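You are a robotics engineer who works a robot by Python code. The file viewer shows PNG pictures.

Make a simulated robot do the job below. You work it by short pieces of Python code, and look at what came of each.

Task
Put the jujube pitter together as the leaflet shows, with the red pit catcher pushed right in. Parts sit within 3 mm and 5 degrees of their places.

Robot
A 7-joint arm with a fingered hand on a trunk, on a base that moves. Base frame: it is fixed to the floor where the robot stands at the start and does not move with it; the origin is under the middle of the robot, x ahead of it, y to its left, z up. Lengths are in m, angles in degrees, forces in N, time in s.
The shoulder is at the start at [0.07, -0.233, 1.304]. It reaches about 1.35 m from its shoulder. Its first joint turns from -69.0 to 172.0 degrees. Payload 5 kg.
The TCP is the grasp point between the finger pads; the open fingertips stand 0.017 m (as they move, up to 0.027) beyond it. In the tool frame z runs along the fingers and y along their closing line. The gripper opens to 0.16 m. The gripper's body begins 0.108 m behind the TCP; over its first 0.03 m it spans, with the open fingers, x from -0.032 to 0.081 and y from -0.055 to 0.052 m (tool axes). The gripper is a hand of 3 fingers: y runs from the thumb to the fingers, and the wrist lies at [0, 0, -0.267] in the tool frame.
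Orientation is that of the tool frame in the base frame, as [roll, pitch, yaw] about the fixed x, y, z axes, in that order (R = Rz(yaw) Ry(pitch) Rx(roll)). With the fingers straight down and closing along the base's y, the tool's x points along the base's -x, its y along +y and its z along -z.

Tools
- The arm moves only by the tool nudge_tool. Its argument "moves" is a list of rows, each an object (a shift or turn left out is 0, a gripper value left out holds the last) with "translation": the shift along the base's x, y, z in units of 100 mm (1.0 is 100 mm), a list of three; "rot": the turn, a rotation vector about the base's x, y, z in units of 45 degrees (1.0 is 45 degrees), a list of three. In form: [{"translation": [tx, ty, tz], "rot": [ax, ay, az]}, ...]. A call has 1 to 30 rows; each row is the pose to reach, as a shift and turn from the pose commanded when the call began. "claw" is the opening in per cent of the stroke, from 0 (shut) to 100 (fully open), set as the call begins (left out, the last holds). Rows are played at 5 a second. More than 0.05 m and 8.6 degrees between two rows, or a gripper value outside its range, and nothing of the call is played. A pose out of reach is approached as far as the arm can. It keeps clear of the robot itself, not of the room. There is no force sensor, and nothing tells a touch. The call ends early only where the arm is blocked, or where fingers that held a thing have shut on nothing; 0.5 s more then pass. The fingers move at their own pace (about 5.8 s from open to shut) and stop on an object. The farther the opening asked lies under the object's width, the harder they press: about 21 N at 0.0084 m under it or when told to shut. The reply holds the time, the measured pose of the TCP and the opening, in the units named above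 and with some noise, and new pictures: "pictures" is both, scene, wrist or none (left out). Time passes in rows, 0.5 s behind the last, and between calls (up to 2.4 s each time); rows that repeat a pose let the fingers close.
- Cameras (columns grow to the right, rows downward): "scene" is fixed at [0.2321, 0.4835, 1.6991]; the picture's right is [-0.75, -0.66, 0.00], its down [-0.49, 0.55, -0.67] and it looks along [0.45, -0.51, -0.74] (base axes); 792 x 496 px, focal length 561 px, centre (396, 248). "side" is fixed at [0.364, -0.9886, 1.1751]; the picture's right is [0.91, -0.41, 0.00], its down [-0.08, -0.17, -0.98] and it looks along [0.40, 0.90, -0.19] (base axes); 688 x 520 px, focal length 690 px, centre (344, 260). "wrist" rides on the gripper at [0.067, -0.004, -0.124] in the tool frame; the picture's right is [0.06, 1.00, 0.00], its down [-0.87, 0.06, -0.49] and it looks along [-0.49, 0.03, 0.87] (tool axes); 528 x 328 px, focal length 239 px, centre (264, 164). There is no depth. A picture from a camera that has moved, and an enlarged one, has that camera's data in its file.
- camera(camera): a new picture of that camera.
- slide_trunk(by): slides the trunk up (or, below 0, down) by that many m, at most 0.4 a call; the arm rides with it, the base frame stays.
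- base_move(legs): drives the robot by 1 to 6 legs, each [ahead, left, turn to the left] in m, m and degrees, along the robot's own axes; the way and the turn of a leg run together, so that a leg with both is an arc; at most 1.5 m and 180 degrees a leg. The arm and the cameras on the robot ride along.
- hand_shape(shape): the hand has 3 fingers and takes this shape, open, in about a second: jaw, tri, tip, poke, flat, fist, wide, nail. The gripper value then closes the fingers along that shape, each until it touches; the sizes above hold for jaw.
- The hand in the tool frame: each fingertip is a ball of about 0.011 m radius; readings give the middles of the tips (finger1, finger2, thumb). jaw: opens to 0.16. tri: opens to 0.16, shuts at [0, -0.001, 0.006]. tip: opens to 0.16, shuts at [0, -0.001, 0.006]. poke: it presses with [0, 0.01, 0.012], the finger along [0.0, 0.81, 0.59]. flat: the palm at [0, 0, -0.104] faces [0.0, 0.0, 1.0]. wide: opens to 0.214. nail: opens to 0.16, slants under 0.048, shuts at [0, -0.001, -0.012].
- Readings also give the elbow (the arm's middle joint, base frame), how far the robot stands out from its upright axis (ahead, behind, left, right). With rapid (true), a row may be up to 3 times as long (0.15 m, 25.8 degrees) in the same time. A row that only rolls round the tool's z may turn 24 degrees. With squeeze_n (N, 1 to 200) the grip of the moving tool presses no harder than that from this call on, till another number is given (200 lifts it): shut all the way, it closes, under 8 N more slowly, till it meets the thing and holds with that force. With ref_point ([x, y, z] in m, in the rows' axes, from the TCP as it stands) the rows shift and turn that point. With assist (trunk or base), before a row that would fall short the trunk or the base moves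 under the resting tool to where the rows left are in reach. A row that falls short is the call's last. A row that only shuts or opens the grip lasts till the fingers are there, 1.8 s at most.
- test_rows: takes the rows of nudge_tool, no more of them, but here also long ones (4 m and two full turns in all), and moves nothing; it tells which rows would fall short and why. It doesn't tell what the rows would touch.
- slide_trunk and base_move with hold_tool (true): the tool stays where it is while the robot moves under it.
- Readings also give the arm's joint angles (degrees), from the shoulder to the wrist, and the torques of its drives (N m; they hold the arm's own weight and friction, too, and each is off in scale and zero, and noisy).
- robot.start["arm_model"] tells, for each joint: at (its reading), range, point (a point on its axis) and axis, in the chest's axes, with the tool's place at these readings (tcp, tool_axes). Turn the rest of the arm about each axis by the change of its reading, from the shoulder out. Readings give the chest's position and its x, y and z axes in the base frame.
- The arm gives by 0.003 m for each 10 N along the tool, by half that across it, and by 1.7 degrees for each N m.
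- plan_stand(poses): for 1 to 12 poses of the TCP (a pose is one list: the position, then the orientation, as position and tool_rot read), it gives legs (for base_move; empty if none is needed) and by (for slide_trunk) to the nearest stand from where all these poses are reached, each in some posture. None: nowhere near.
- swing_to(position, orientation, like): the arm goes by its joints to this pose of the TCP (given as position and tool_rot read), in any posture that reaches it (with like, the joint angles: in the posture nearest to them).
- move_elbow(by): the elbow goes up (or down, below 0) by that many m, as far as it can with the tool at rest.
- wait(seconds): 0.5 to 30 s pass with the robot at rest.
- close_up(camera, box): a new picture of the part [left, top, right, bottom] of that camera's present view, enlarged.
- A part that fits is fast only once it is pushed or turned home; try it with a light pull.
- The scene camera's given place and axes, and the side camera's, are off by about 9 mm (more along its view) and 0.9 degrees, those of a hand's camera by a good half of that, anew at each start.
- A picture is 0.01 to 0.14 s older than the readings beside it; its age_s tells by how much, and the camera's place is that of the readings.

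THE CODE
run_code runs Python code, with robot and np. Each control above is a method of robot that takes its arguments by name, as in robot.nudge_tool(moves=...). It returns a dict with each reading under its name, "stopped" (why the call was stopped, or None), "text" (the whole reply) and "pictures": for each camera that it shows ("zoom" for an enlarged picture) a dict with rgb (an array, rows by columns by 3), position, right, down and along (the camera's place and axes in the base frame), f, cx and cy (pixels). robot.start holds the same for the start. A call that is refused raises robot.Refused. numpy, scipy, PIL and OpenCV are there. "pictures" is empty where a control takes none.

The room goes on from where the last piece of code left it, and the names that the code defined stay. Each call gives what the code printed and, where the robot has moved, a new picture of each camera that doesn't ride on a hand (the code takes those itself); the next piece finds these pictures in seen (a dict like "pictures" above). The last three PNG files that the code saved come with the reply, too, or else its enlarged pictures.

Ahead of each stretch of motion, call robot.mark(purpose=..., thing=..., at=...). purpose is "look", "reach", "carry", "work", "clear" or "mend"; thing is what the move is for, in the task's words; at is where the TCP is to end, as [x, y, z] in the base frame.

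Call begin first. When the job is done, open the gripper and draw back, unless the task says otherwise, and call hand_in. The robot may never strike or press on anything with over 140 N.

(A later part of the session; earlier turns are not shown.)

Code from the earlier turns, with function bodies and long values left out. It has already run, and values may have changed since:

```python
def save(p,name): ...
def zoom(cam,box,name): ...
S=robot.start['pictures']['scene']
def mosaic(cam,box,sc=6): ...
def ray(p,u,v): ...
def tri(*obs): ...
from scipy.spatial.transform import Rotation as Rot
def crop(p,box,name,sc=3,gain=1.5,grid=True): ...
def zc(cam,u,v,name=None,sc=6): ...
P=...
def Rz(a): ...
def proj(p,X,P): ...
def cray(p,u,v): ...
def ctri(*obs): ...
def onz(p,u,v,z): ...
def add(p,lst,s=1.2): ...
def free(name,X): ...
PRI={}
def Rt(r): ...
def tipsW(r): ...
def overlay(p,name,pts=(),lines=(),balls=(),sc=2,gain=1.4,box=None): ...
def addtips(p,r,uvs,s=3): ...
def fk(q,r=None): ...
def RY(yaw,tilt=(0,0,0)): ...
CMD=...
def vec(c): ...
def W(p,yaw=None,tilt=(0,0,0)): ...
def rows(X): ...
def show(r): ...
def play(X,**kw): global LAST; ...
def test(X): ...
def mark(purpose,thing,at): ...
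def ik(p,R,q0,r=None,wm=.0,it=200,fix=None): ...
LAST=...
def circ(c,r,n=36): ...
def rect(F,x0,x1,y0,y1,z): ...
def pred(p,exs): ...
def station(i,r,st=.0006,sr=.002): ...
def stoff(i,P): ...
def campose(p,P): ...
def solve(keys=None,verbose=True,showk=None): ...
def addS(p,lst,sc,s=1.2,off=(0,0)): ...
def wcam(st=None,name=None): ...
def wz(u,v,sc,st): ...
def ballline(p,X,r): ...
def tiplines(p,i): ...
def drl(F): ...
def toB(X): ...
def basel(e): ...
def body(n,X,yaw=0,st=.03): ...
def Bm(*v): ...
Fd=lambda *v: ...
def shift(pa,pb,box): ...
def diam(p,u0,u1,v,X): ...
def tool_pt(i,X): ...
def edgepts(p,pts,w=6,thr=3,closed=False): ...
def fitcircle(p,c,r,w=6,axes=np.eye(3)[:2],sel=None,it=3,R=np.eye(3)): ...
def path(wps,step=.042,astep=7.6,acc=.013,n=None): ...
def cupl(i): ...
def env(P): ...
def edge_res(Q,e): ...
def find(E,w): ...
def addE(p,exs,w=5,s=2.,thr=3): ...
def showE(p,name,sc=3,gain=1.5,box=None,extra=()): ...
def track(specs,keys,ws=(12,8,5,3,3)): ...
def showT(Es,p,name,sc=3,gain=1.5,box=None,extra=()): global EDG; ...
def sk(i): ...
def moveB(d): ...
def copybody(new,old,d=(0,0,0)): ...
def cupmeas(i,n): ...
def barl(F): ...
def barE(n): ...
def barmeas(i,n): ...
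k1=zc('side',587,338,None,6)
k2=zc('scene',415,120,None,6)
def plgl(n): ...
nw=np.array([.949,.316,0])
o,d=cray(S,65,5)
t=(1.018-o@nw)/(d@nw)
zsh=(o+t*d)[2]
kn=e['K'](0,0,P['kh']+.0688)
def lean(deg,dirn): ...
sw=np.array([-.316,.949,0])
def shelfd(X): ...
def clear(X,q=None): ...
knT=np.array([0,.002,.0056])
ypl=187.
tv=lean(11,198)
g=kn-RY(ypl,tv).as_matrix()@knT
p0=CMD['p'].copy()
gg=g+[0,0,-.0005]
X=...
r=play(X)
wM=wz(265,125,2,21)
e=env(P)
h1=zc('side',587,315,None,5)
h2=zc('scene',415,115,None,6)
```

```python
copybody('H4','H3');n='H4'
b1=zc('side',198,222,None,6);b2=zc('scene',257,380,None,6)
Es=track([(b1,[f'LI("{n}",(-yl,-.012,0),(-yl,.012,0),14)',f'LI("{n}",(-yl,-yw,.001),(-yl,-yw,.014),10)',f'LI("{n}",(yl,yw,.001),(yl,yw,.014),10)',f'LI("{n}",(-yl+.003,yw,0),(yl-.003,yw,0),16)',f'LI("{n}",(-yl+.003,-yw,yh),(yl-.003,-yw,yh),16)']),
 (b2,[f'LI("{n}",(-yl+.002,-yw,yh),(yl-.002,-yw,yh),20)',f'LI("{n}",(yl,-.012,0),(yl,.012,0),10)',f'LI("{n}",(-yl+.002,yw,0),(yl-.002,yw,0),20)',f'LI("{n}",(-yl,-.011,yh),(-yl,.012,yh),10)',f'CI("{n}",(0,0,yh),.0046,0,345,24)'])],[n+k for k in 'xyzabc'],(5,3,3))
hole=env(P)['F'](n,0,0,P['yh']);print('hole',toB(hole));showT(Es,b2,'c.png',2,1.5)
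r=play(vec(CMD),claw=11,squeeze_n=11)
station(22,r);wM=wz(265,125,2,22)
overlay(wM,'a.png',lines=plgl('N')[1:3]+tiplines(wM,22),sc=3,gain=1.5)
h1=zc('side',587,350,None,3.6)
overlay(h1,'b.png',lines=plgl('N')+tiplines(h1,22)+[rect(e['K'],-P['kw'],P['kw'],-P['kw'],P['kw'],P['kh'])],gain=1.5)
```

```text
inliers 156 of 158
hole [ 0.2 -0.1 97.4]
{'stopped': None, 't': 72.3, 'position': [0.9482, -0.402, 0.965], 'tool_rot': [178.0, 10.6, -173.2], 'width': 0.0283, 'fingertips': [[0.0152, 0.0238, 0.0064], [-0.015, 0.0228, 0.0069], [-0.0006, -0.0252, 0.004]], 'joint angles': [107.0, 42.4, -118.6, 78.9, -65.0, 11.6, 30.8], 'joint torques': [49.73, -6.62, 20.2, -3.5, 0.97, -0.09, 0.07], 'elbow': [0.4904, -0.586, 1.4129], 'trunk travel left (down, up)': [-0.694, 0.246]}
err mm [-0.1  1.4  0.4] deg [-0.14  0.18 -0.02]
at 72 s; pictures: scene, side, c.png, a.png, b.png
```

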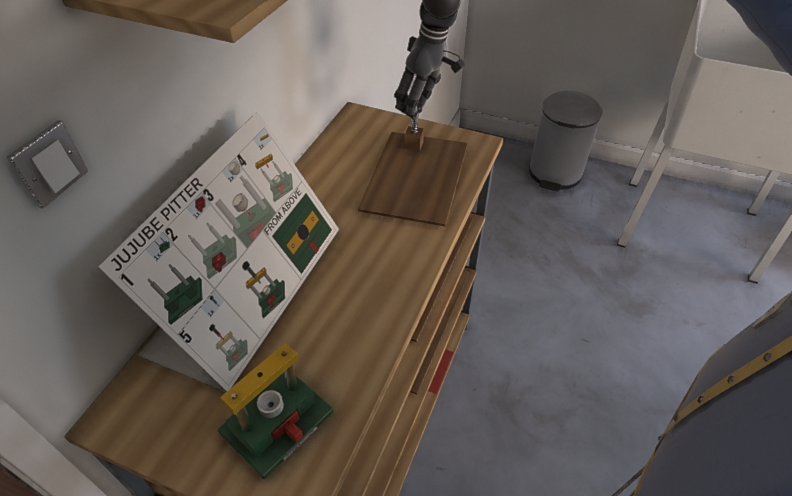

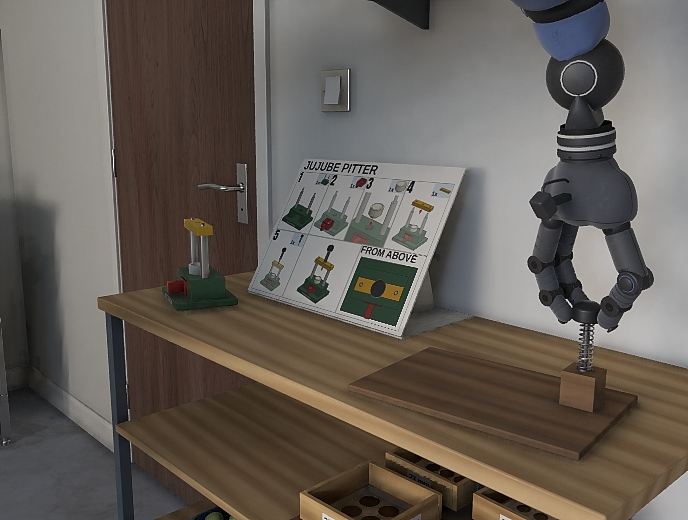

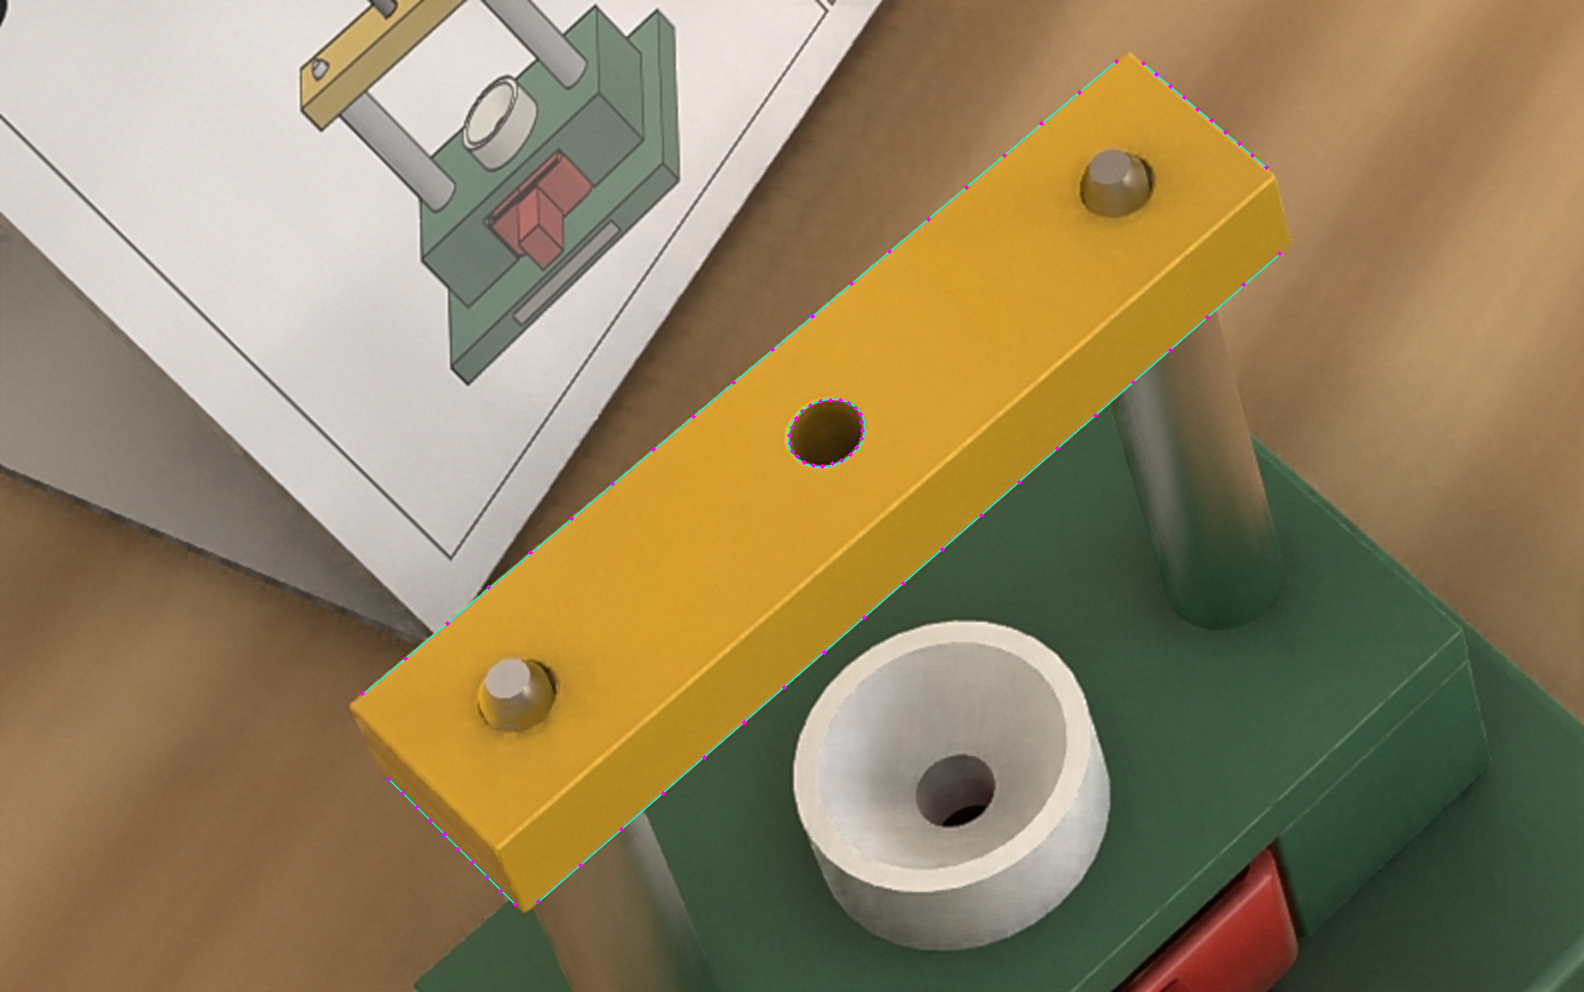

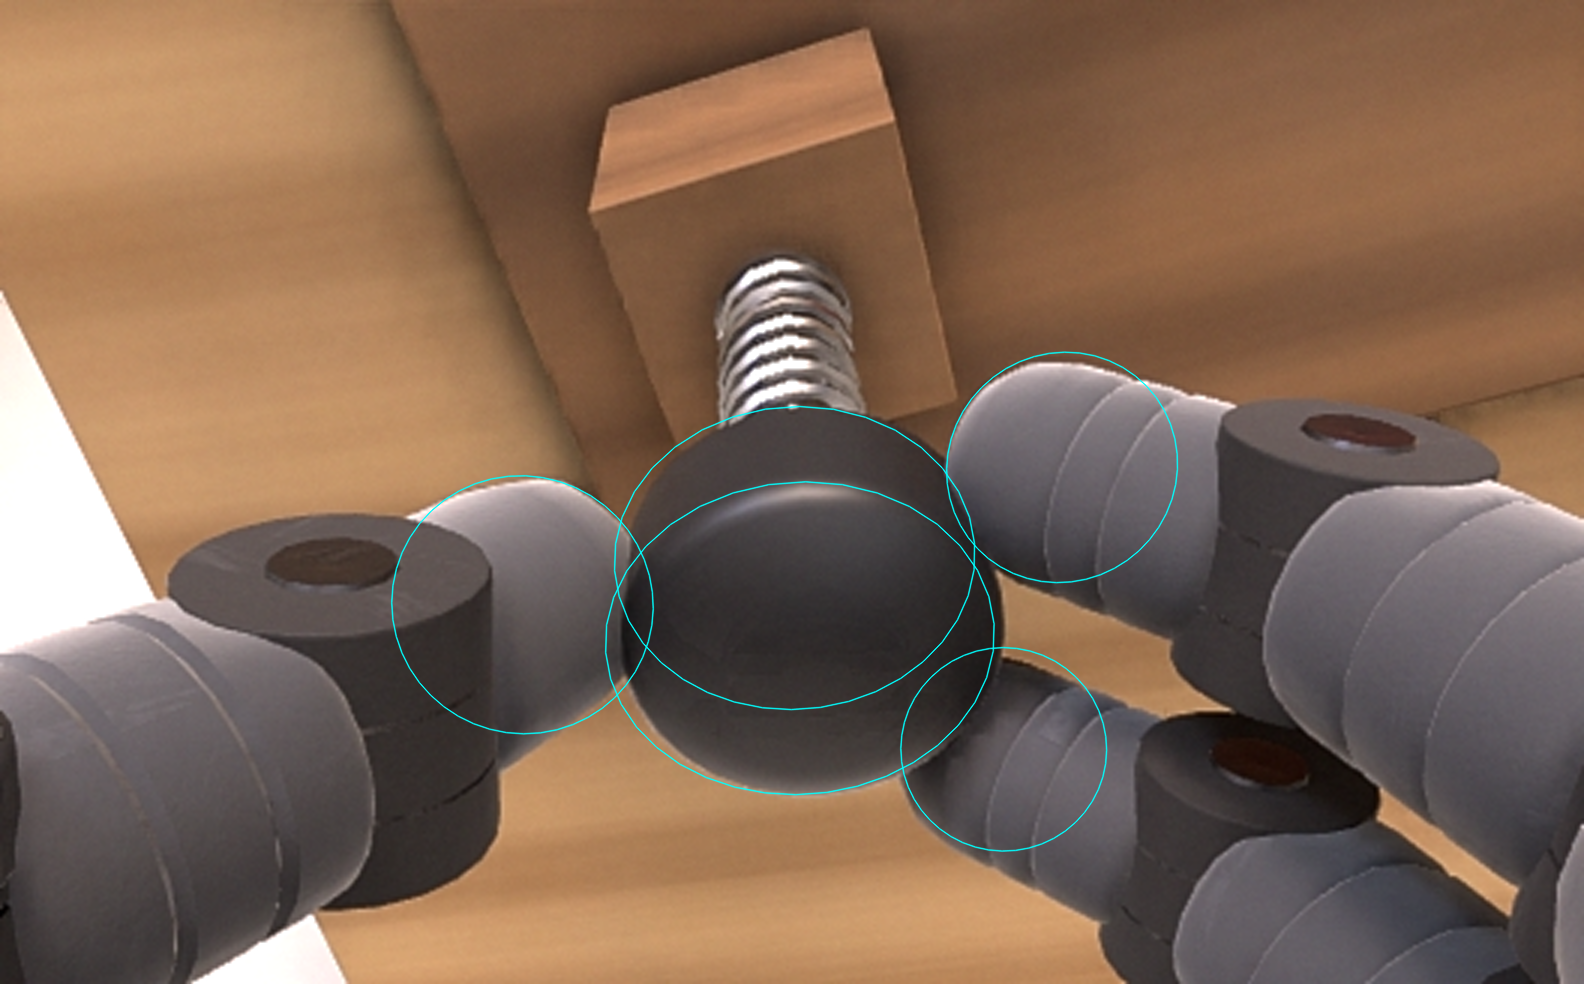

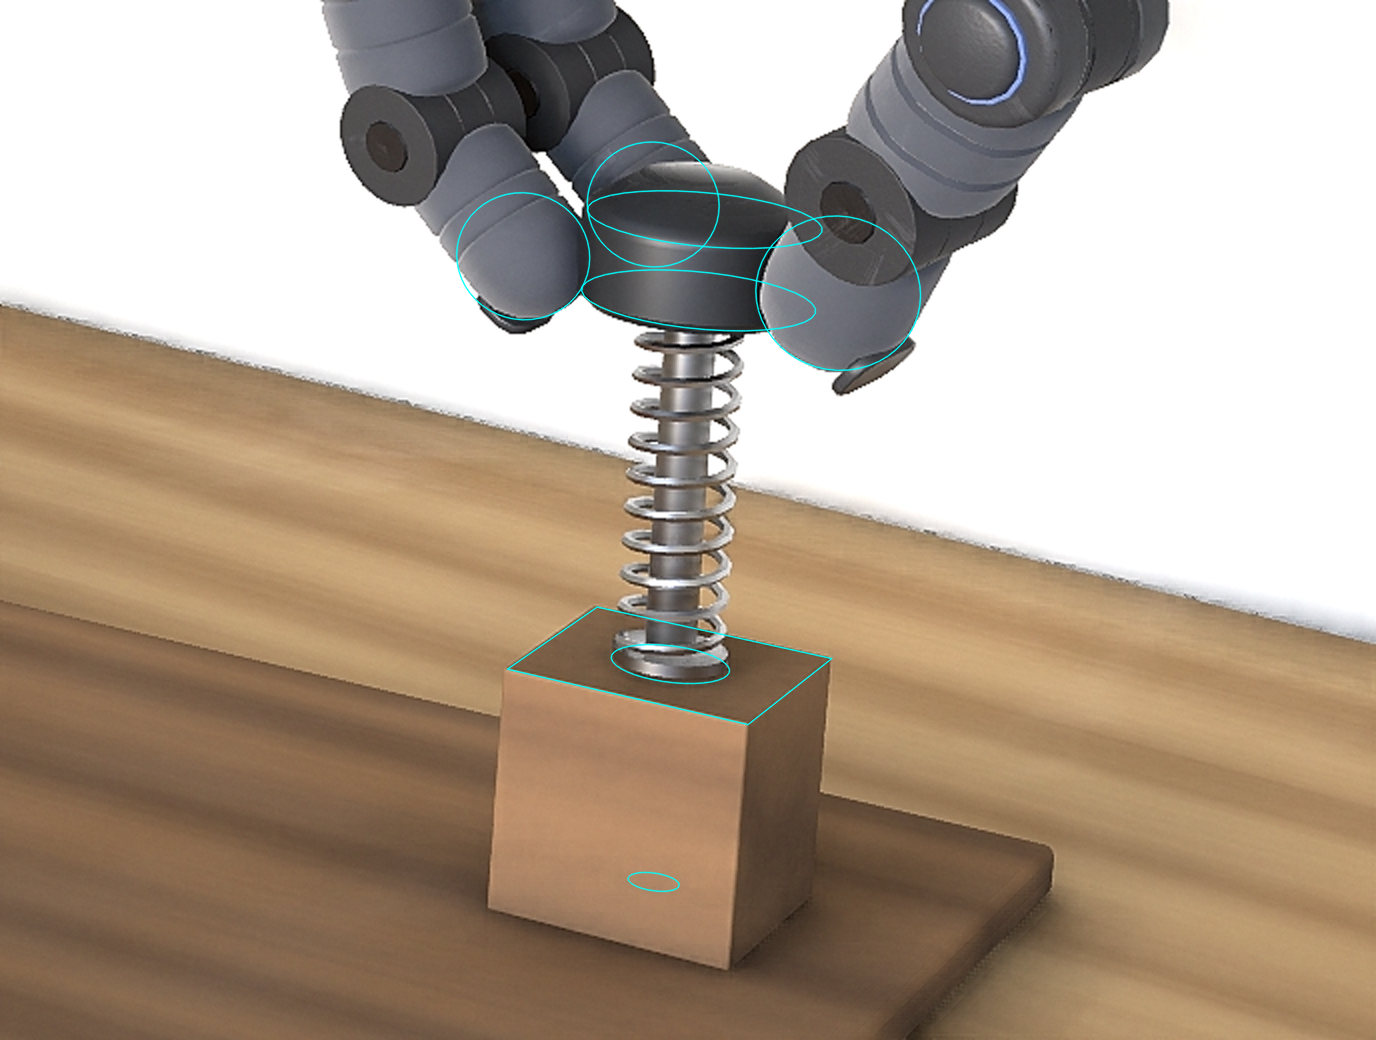

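```python
mark('carry','plunger',hole+[0,0,.074])
p0=CMD['p'].copy()
r=play([W(p0+[0,0,z],ypl,tv) for z in (.003,.01,.02,.031,.041,.047,.049)])
station(23,r);wM=wz(265,125,2,23)
copybody('N2','N',(0,0,.049))
overlay(wM,'a.png',lines=plgl('N2'),sc=2,gain=1.5)
h1=zc('side',589,318,None,3.8);h2=zc('scene',415,108,None,6)
overlay(h1,'b.png',lines=plgl('N2')+[rect(e['K'],-P['kw'],P['kw'],-P['kw'],P['kw'],P['kh'])],gain=1.5);overlay(h2,'c.png',lines=plgl('N2'),gain=1.6,sc=3,box=[250,50,550,420])
```

```text
{'stopped': None, 't': 74.2, 'position': [0.9484, -0.4032, 1.0152], 'tool_rot': [178.0, 10.7, -173.2], 'width': 0.0272, 'fingertips': [[0.0152, 0.0238, 0.0064], [-0.015, 0.0228, 0.0069], [-0.0006, -0.0252, 0.004]], 'joint angles': [110.4, 42.2, -118.5, 78.9, -67.9, 13.7, 30.5], 'joint torques': [48.49, -8.57, 19.96, -3.99, 0.82, -0.16, 0.16], 'elbow': [0.4865, -0.5852, 1.4417], 'trunk travel left (down, up)': [-0.694, 0.246]}
err mm [0.1 0.2 1.6] deg [-0.13  0.08 -0.02]
at 74 s; pictures: scene, side, a.png, b.png, c.png
```

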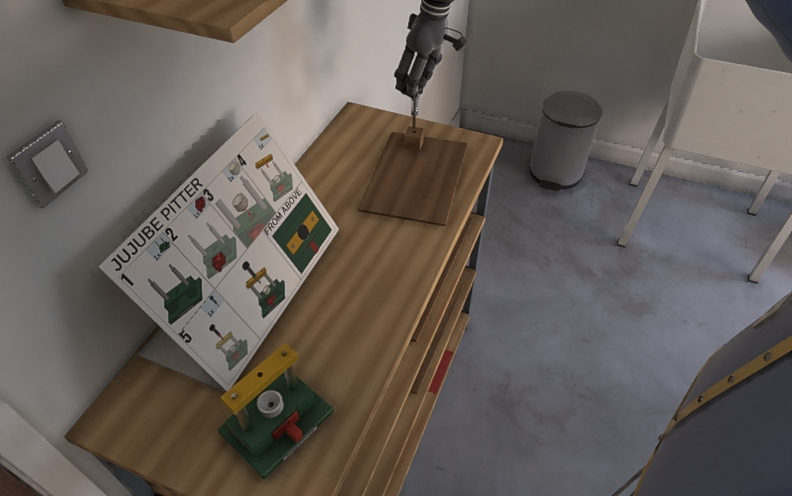

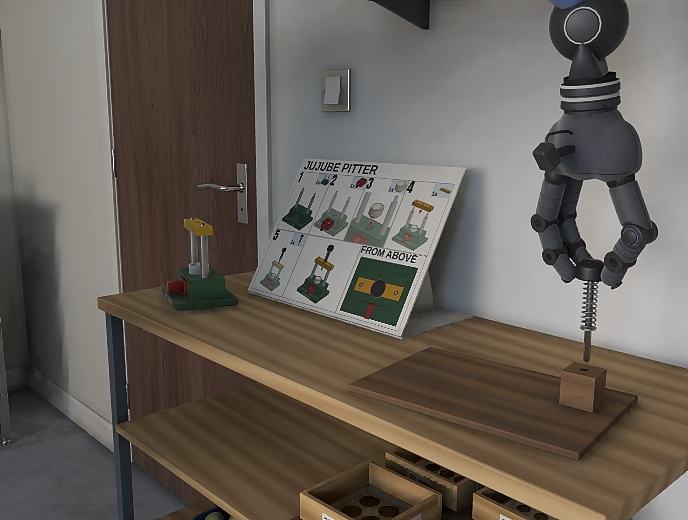

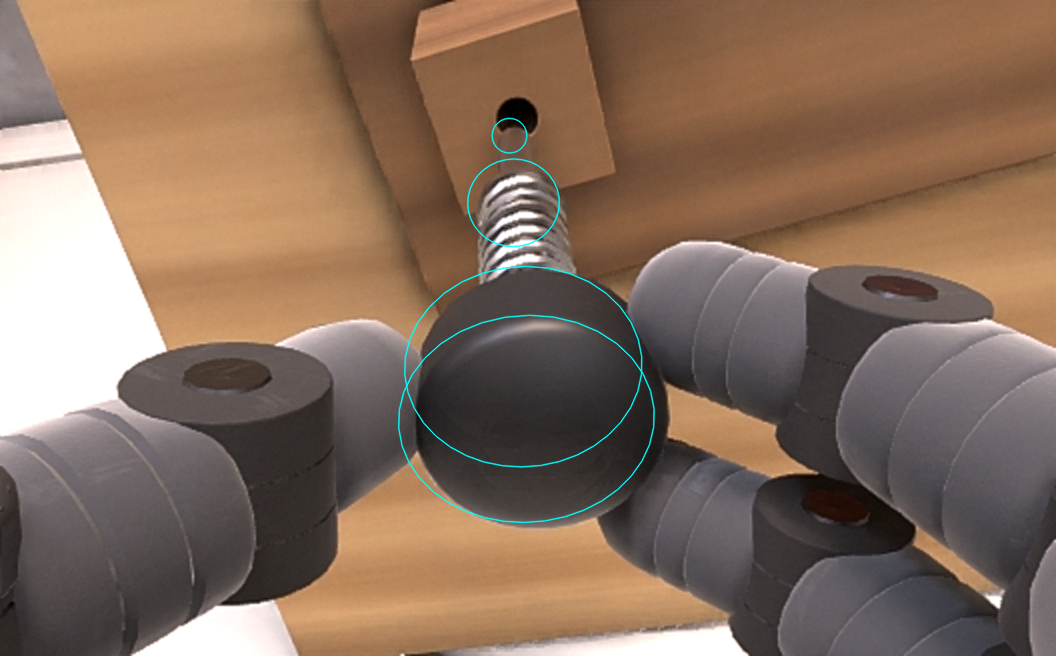

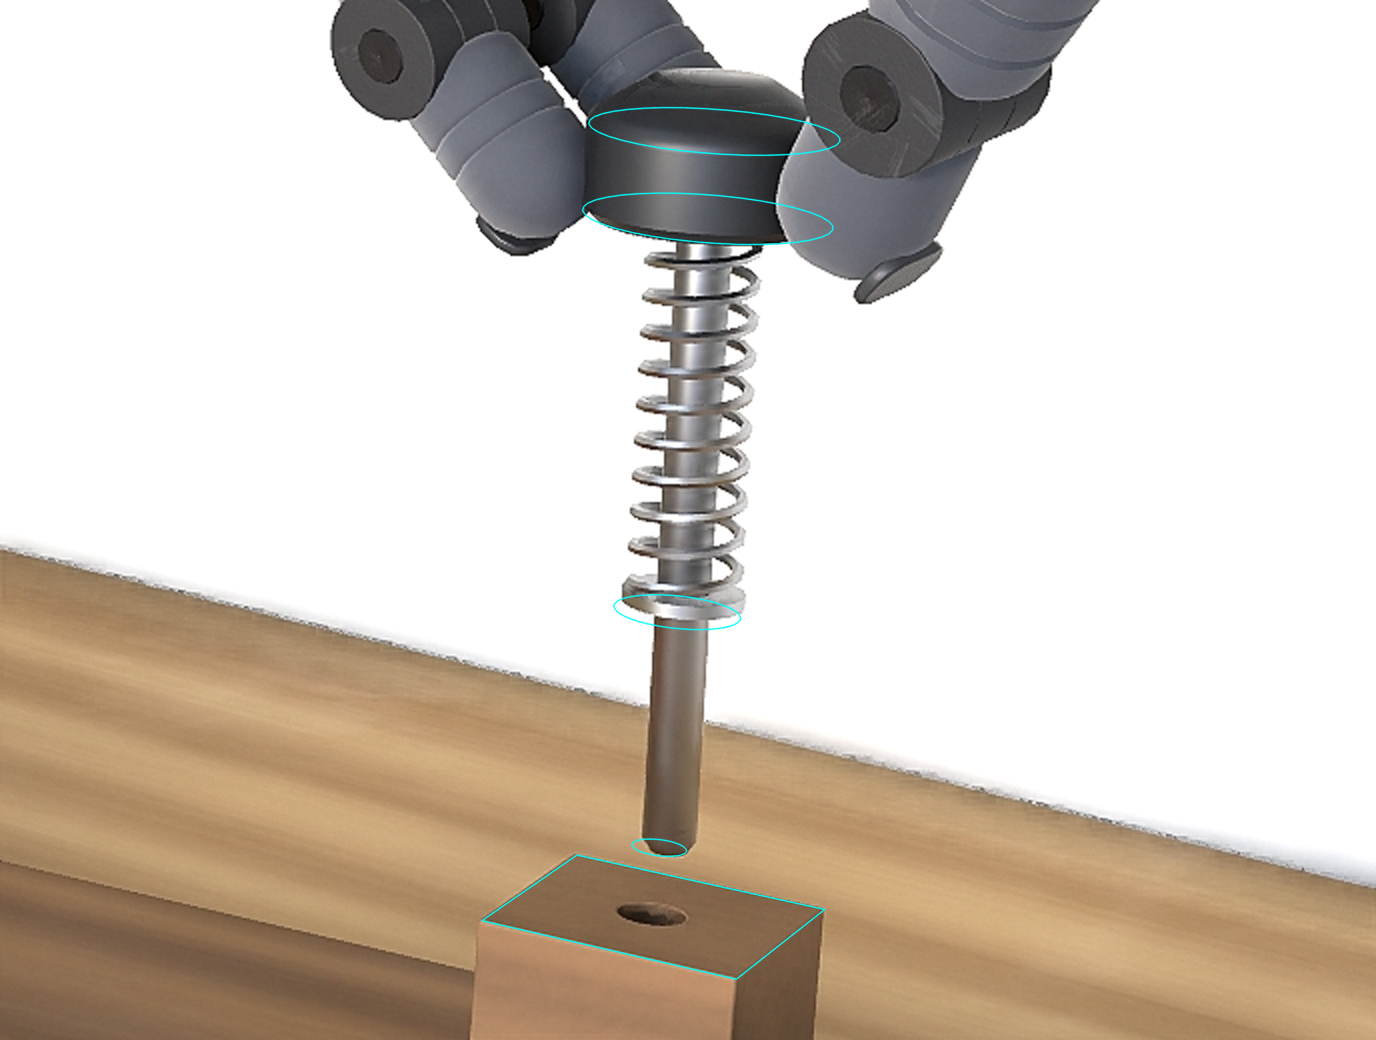

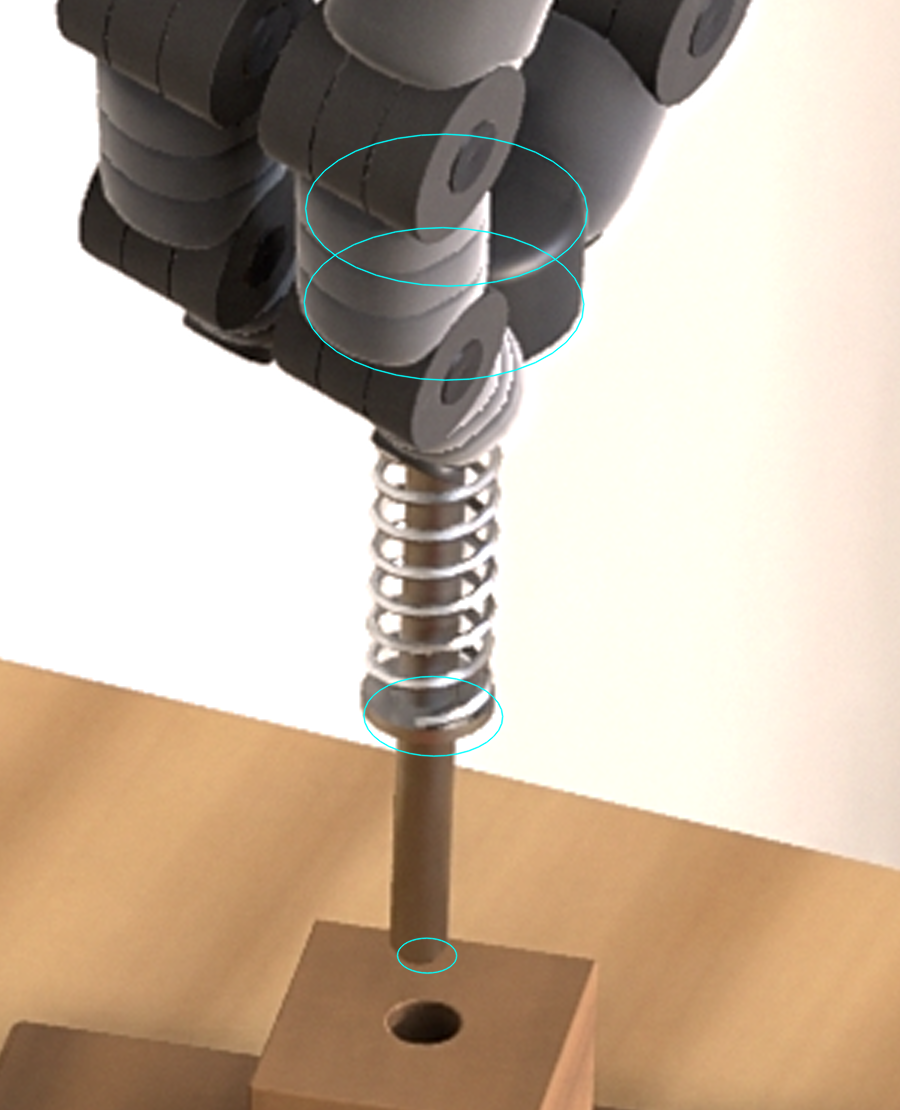

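```python
P['rl']=.0395;P['rr']=.0039
def rodE(n,cam,z0=-.036,z1=-.004): return [f'SI("{n}",(0,0,{z0}),(0,0,{z1}),{s}rr,{cam},14)' for s in ('','-')]
def rodE2(n,cam): return [f'SI("{n}",(0,0,.006),(0,0,.05),{s}rr,{cam},23)' for s in ('','-')]
n='N2';P['N2z']+=.001
Es=track([(h1,rodE(n,'SIDE')+rodE2(n,'SIDE')+[f'CI("{n}",(0,0,0),.009,150,300,16)']),(h2,rodE(n,'SCENE',z1=-.008)+[f'CI("{n}",(0,0,0),.009,50,210,16)',f'SI("{n}",(0,0,kb),(0,0,.07),kr,SCENE,8)'])],[n+k for k in 'xyzab'],(7,5,3,2))
e=env(P);tipw=e['F'](n,0,0,-P['rl']);ax=e['FR'](n)[1][:,2];print(tipw,ax)
showT(Es,h1,'a.png',3,1.4,[240,20,440,480],extra=[list(e['CI'](n,(0,0,-P['rl']),.003))])
# plunger relative to the commanded pose
Rc=RY(CMD['yaw'],CMD['tilt']).as_matrix()
tipT=Rc.T@(tipw-CMD['p']);axT=Rc.T@ax
dy=50.
R1_=Rot.from_euler('z',dy,degrees=True)*Rot.from_rotvec(np.cross(ax,[0,0,1]))*Rot.from_matrix(Rc)
y3=ypl+dy;tv3=np.degrees((R1_*RY(y3).inv()).as_rotvec())
h=hole+[0,0,.007]-R1_.as_matrix()@tipT
p0=CMD['p'].copy()
X=path([W(p0+[-.13,.02,.015],ypl+4,tv),W([.62,0,1.14],ypl+32,lean(11.3,230)),W(h+[0,0,.04],y3,tv3),W(h,y3,tv3)],step=.042,acc=.010)
print(len(X),tv3);print(X[:,:4].round(3));test(X);print(clear(X))
```

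```text
inliers 140 of 140
[ 0.95087303 -0.40124653  0.90178679] [-0.01690131  0.00493035  0.99984501]
26 [ 9.63799797 -3.28352206 -0.05450239]
[[ 9.43000e-01 -4.02000e-01  1.01400e+00  1.87180e+02]
 [ 9.28000e-01 -3.99000e-01  1.01600e+00  1.87701e+02]
 [ 9.04000e-01 -3.91000e-01  1.02000e+00  1.88675e+02]
 [ 8.74000e-01 -3.76000e-01  1.02600e+00  1.90248e+02]
 [ 8.41000e-01 -3.54000e-01  1.03400e+00  1.92366e+02]
 [ 8.12000e-01 -3.26000e-01  1.04300e+00  1.94676e+02]
 [ 7.85000e-01 -2.96000e-01  1.05300e+00  1.97101e+02]
 [ 7.62000e-01 -2.64000e-01  1.06300e+00  1.99598e+02]
 [ 7.41000e-01 -2.30000e-01  1.07300e+00  2.02140e+02]
 [ 7.21000e-01 -1.96000e-01  1.08300e+00  2.04710e+02]
 [ 7.03000e-01 -1.60000e-01  1.09300e+00  2.07299e+02]
 [ 6.87000e-01 -1.24000e-01  1.10300e+00  2.09907e+02]
 [ 6.72000e-01 -8.60000e-02  1.11200e+00  2.12531e+02]
 [ 6.60000e-01 -4.80000e-02  1.12000e+00  2.15166e+02]
 [ 6.49000e-01 -9.00000e-03  1.12700e+00  2.17804e+02]
 [ 6.41000e-01  3.10000e-02  1.13400e+00  2.20433e+02]
 [ 6.36000e-01  7.10000e-02  1.13900e+00  2.23034e+02]
 [ 6.35000e-01  1.12000e-01  1.14300e+00  2.25583e+02]
 [ 6.38000e-01  1.53000e-01  1.14500e+00  2.28046e+02]
 [ 6.43000e-01  1.94000e-01  1.14500e+00  2.30457e+02]
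 [ 6.47000e-01  2.31000e-01  1.14400e+00  2.32664e+02]
 [ 6.51000e-01  2.62000e-01  1.13900e+00  2.34464e+02]
 [ 6.54000e-01  2.85000e-01  1.13300e+00  2.35826e+02]
 [ 6.55000e-01  2.99000e-01  1.12300e+00  2.36679e+02]
 [ 6.56000e-01  3.04000e-01  1.11400e+00  2.36975e+02]
 [ 6.56000e-01  3.05000e-01  1.11000e+00  2.37000e+02]]
every row is in reach
fingertips at the last pose, as now bent (base frame): [[0.628, 0.306, 1.102], [0.645, 0.33, 1.107], [0.677, 0.292, 1.105]]
(array([0.039, 0.05 , 0.068, 0.09 , 0.113, 0.132, 0.146, 0.152, 0.157,
       0.161, 0.163, 0.164, 0.164, 0.163, 0.158, 0.152, 0.142, 0.128,
       0.111, 0.096, 0.092, 0.096, 0.104, 0.11 , 0.109, 0.108]), array([ 116.,   -2., -102.,   95.,  -65.,   20.,   45.]))
at 74 s; pictures: scene, side, a.png
```

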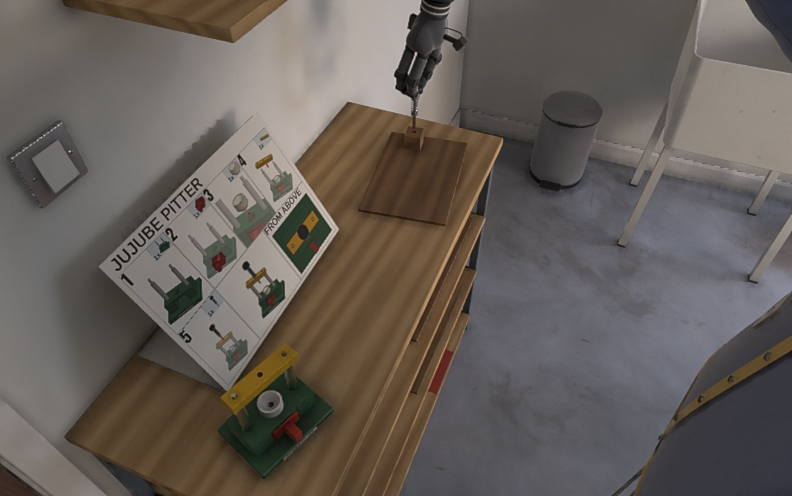

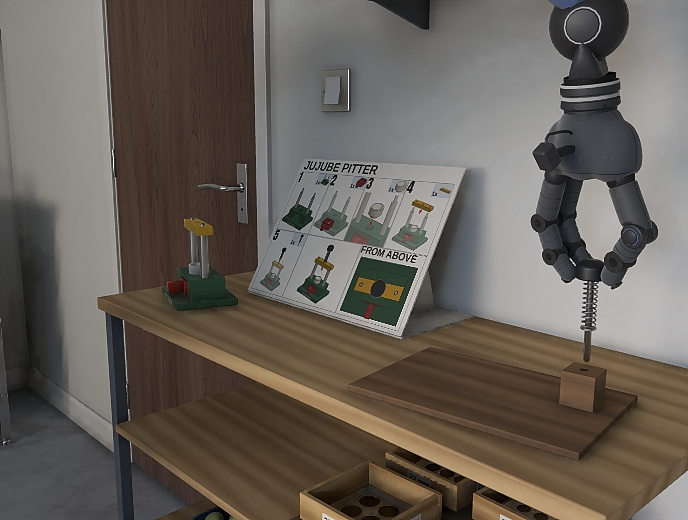

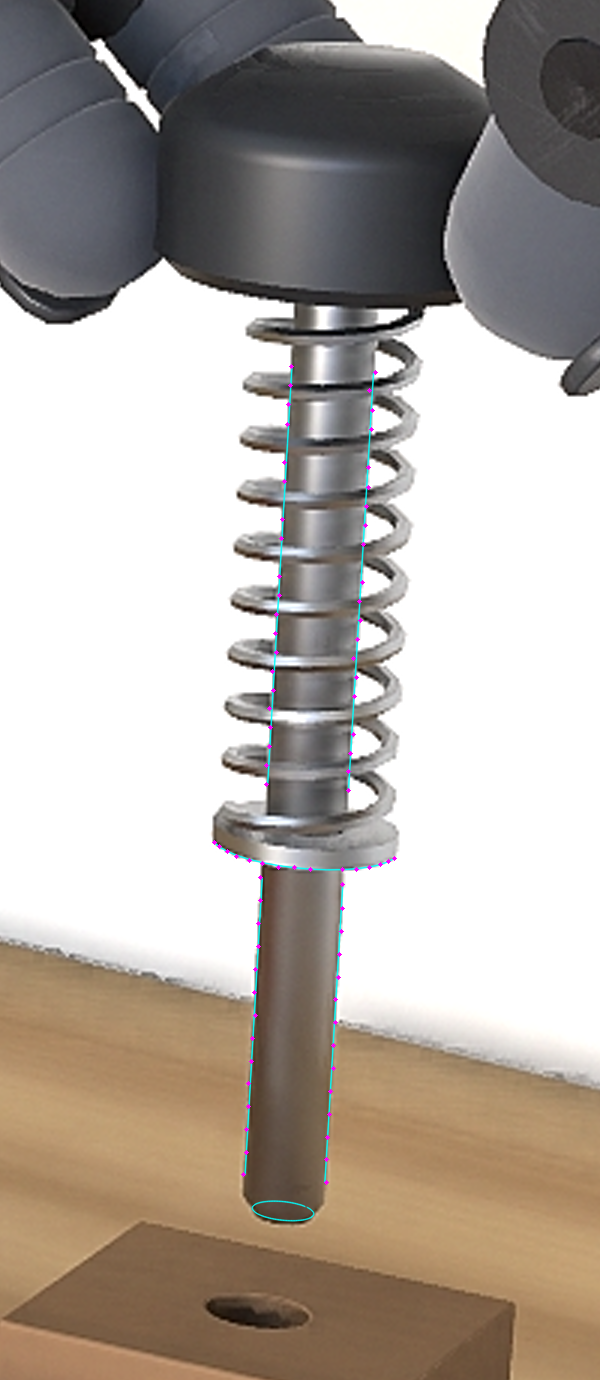

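```python
mark('carry','plunger',h-[0,0,.0465])
r=play(X)
station(24,r)
Rc=RY(CMD['yaw'],CMD['tilt']).as_matrix()
body('N3',CMD['p']+Rc@(tipT+axT*P['rl']),0,.05)
wM=wz(262,100,3,24);h1=zc('side',197,195,None,6);h2=zc('scene',252,355,None,6)
L=plgl('N3')+[circ(hole,.0046)]
overlay(wM,'a.png',lines=L,sc=2,gain=1.5);overlay(h1,'b.png',lines=L,gain=1.7);overlay(h2,'c.png',lines=L,gain=1.7)
```

```text
{'stopped': None, 't': 79.6, 'position': [0.657, 0.3061, 1.1091], 'tool_rot': [177.4, 9.7, -123.2], 'width': 0.0268, 'fingertips': [[0.0152, 0.0238, 0.0064], [-0.015, 0.0228, 0.0069], [-0.0007, -0.0242, 0.0036]], 'joint angles': [116.2, -2.1, -101.7, 95.2, -65.4, 20.0, 44.5], 'joint torques': [44.6, 10.13, 19.38, -7.0, 0.83, -0.17, -0.03], 'elbow': [0.5754, -0.1758, 1.5433], 'trunk travel left (down, up)': [-0.694, 0.246]}
err mm [ 1.2  1.4 -0.5] deg [-0.1   0.15  0.09]
at 80 s; pictures: scene, side, a.png, b.png, c.png
```

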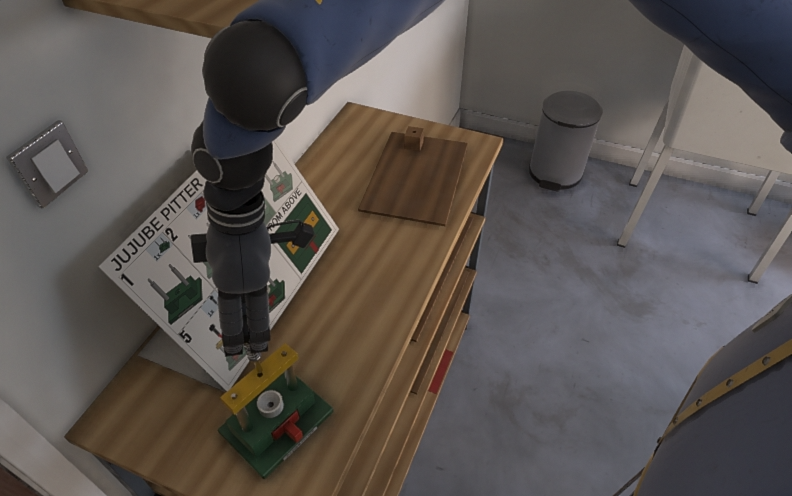

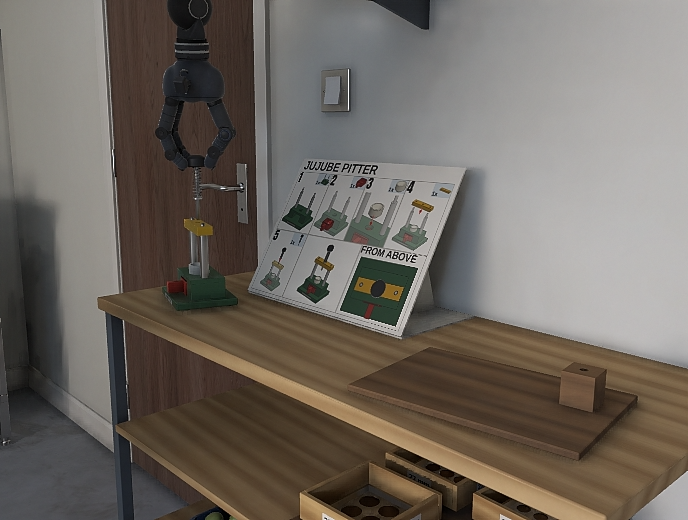

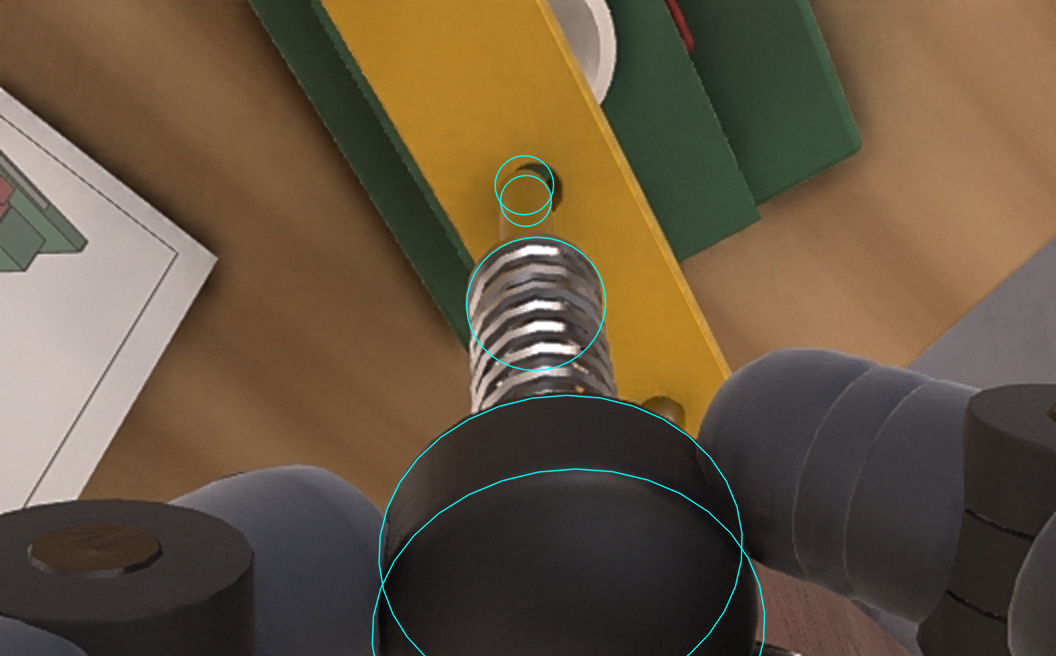

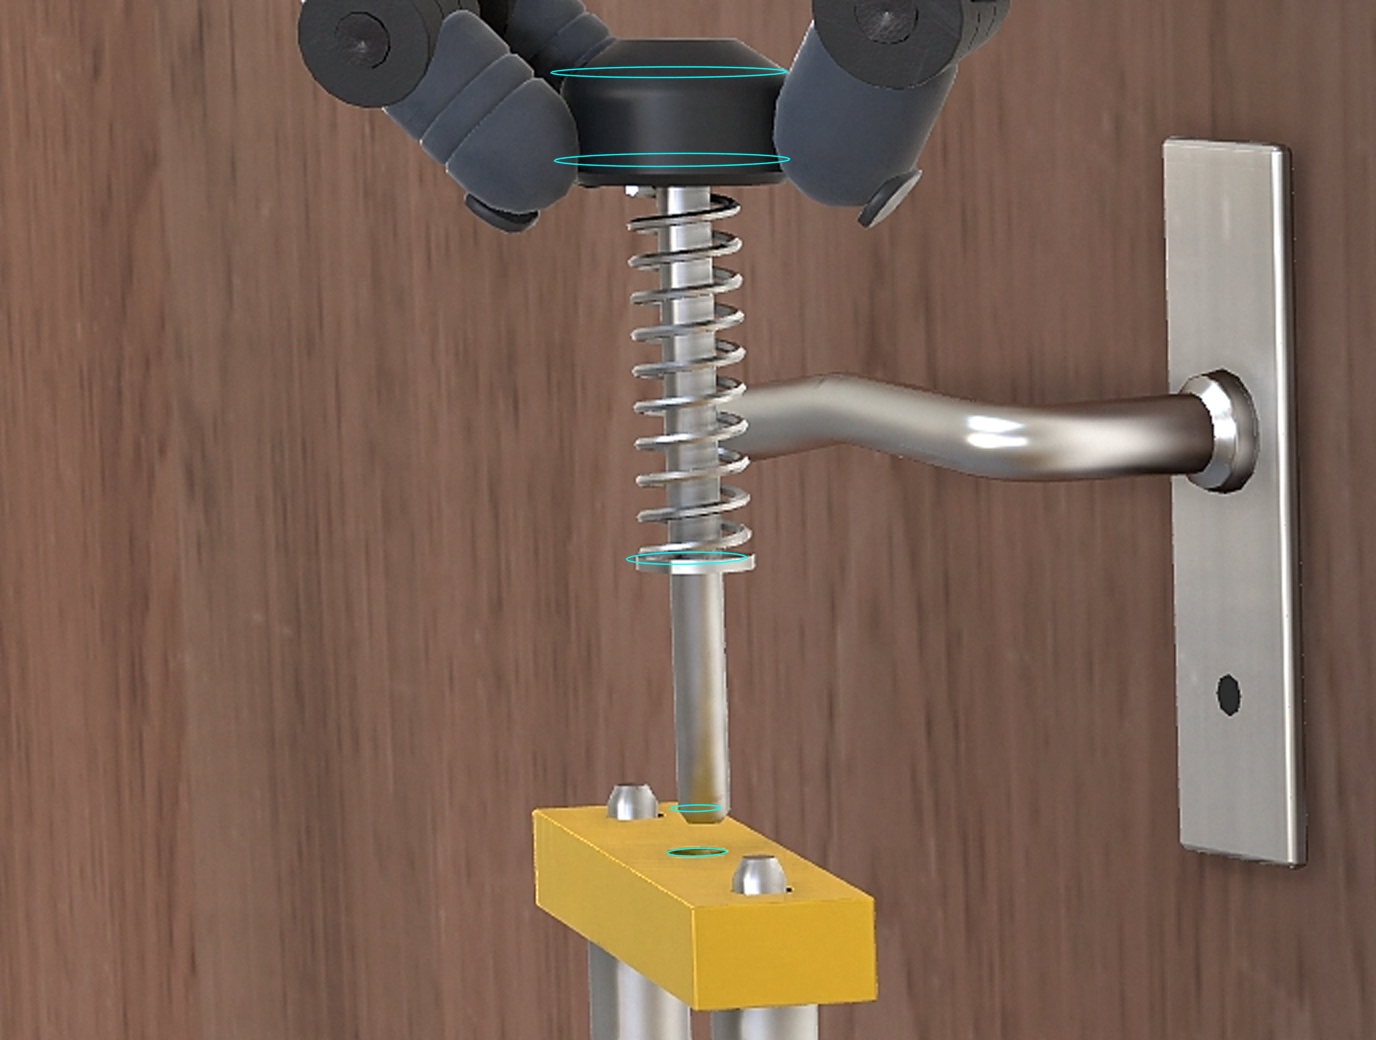

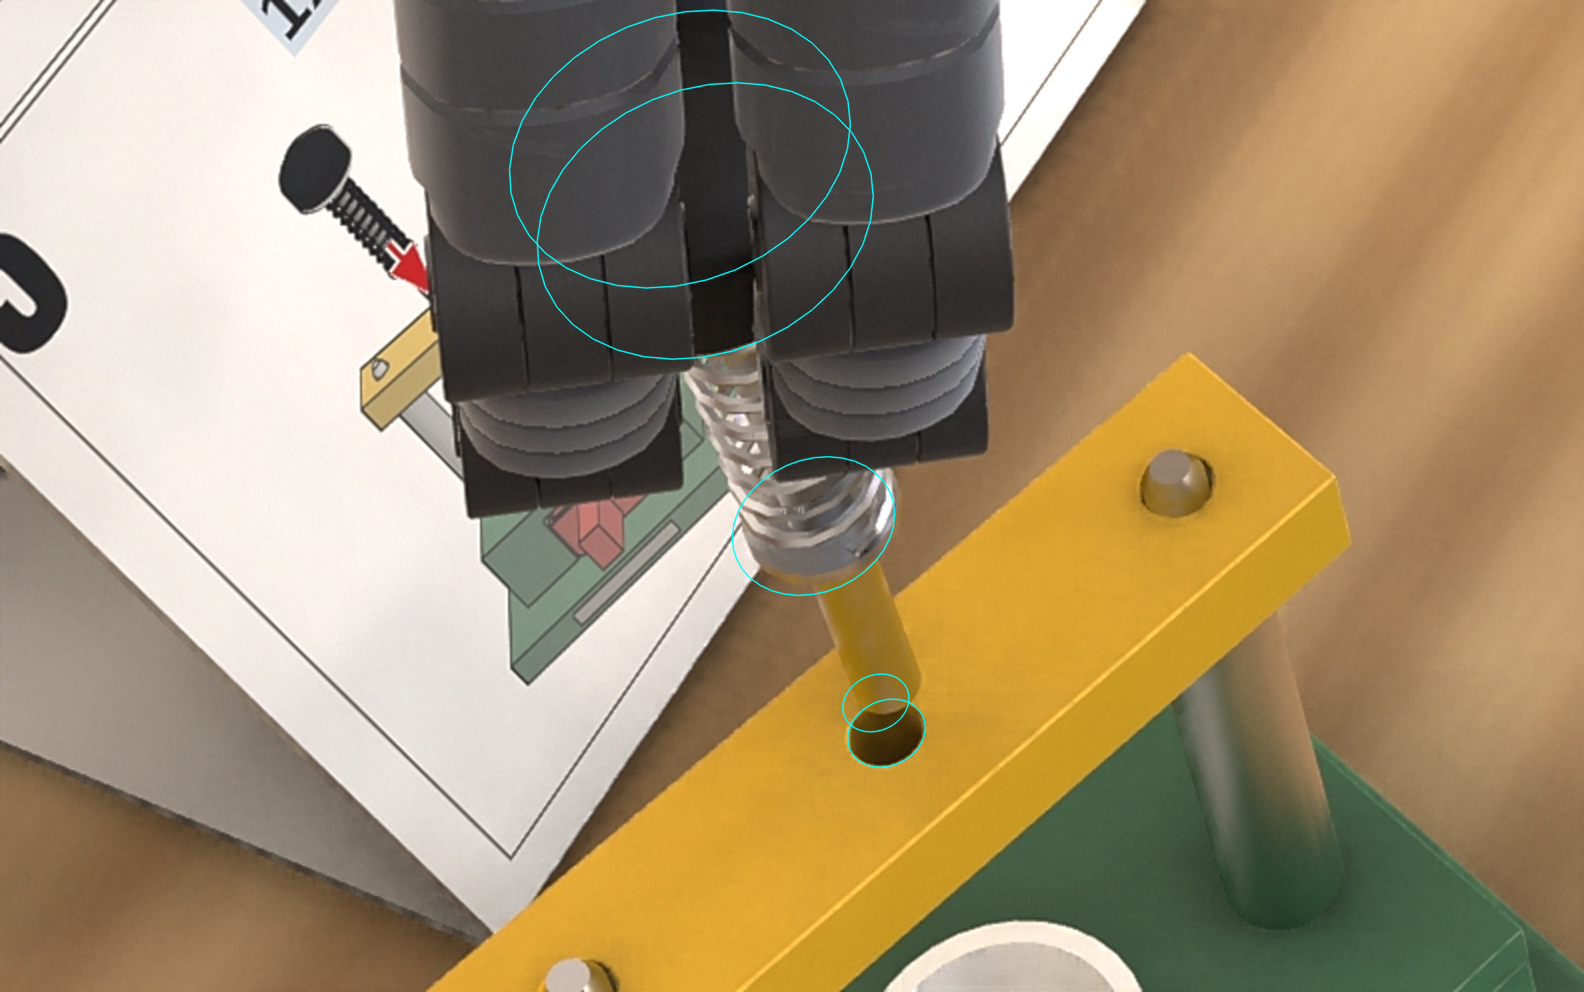

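```python
def rodmeas(n,z0=-.036):
    h1=zc('side',197,200,None,6);h2=zc('scene',252,360,None,6)
    Es=track([(h1,rodE(n,'SIDE',z0)+rodE2(n,'SIDE')+[f'CI("{n}",(0,0,0),.009,180,340,16)']),(h2,rodE(n,'SCENE',z0,-.014)+[f'CI("{n}",(0,0,0),.009,70,240,20)',f'CI("{n}",(0,0,kb),kr,138,152,8)'])],[n+k for k in 'xyzab'],(5,4,3,2))
    e=env(P);tipw=e['F'](n,0,0,-P['rl']);ax=e['FR'](n)[1][:,2]
    print('tip-hole',toB(tipw)-toB(hole),'washer-hole',toB(e['F'](n,0,0,0))-toB(hole),'axis deg',np.degrees(ax[:2]).round(2))
    ex=[circ(hole,.0046)]
    showT(Es,h1,'a.png',3,1.7,[250,0,450,480],extra=ex);showT(Es,h2,'b.png',5,1.7,[330,130,510,380],extra=ex)
    crop(wz(262,80,6,24),[0,0,528,328],'c.png',2,1.5)
    return toB(tipw)-toB(hole)
P['N3x']+=.001;P['N3y']-=.0017;P['N3z']-=.0015
d=rodmeas('N3')
```

```text
inliers 137 of 138
tip-hole [ 0.8 -2.6  5.5] washer-hole [ 1. -2. 45.] axis deg [0.27 0.97]
at 80 s; pictures: a.png, b.png, c.png
```

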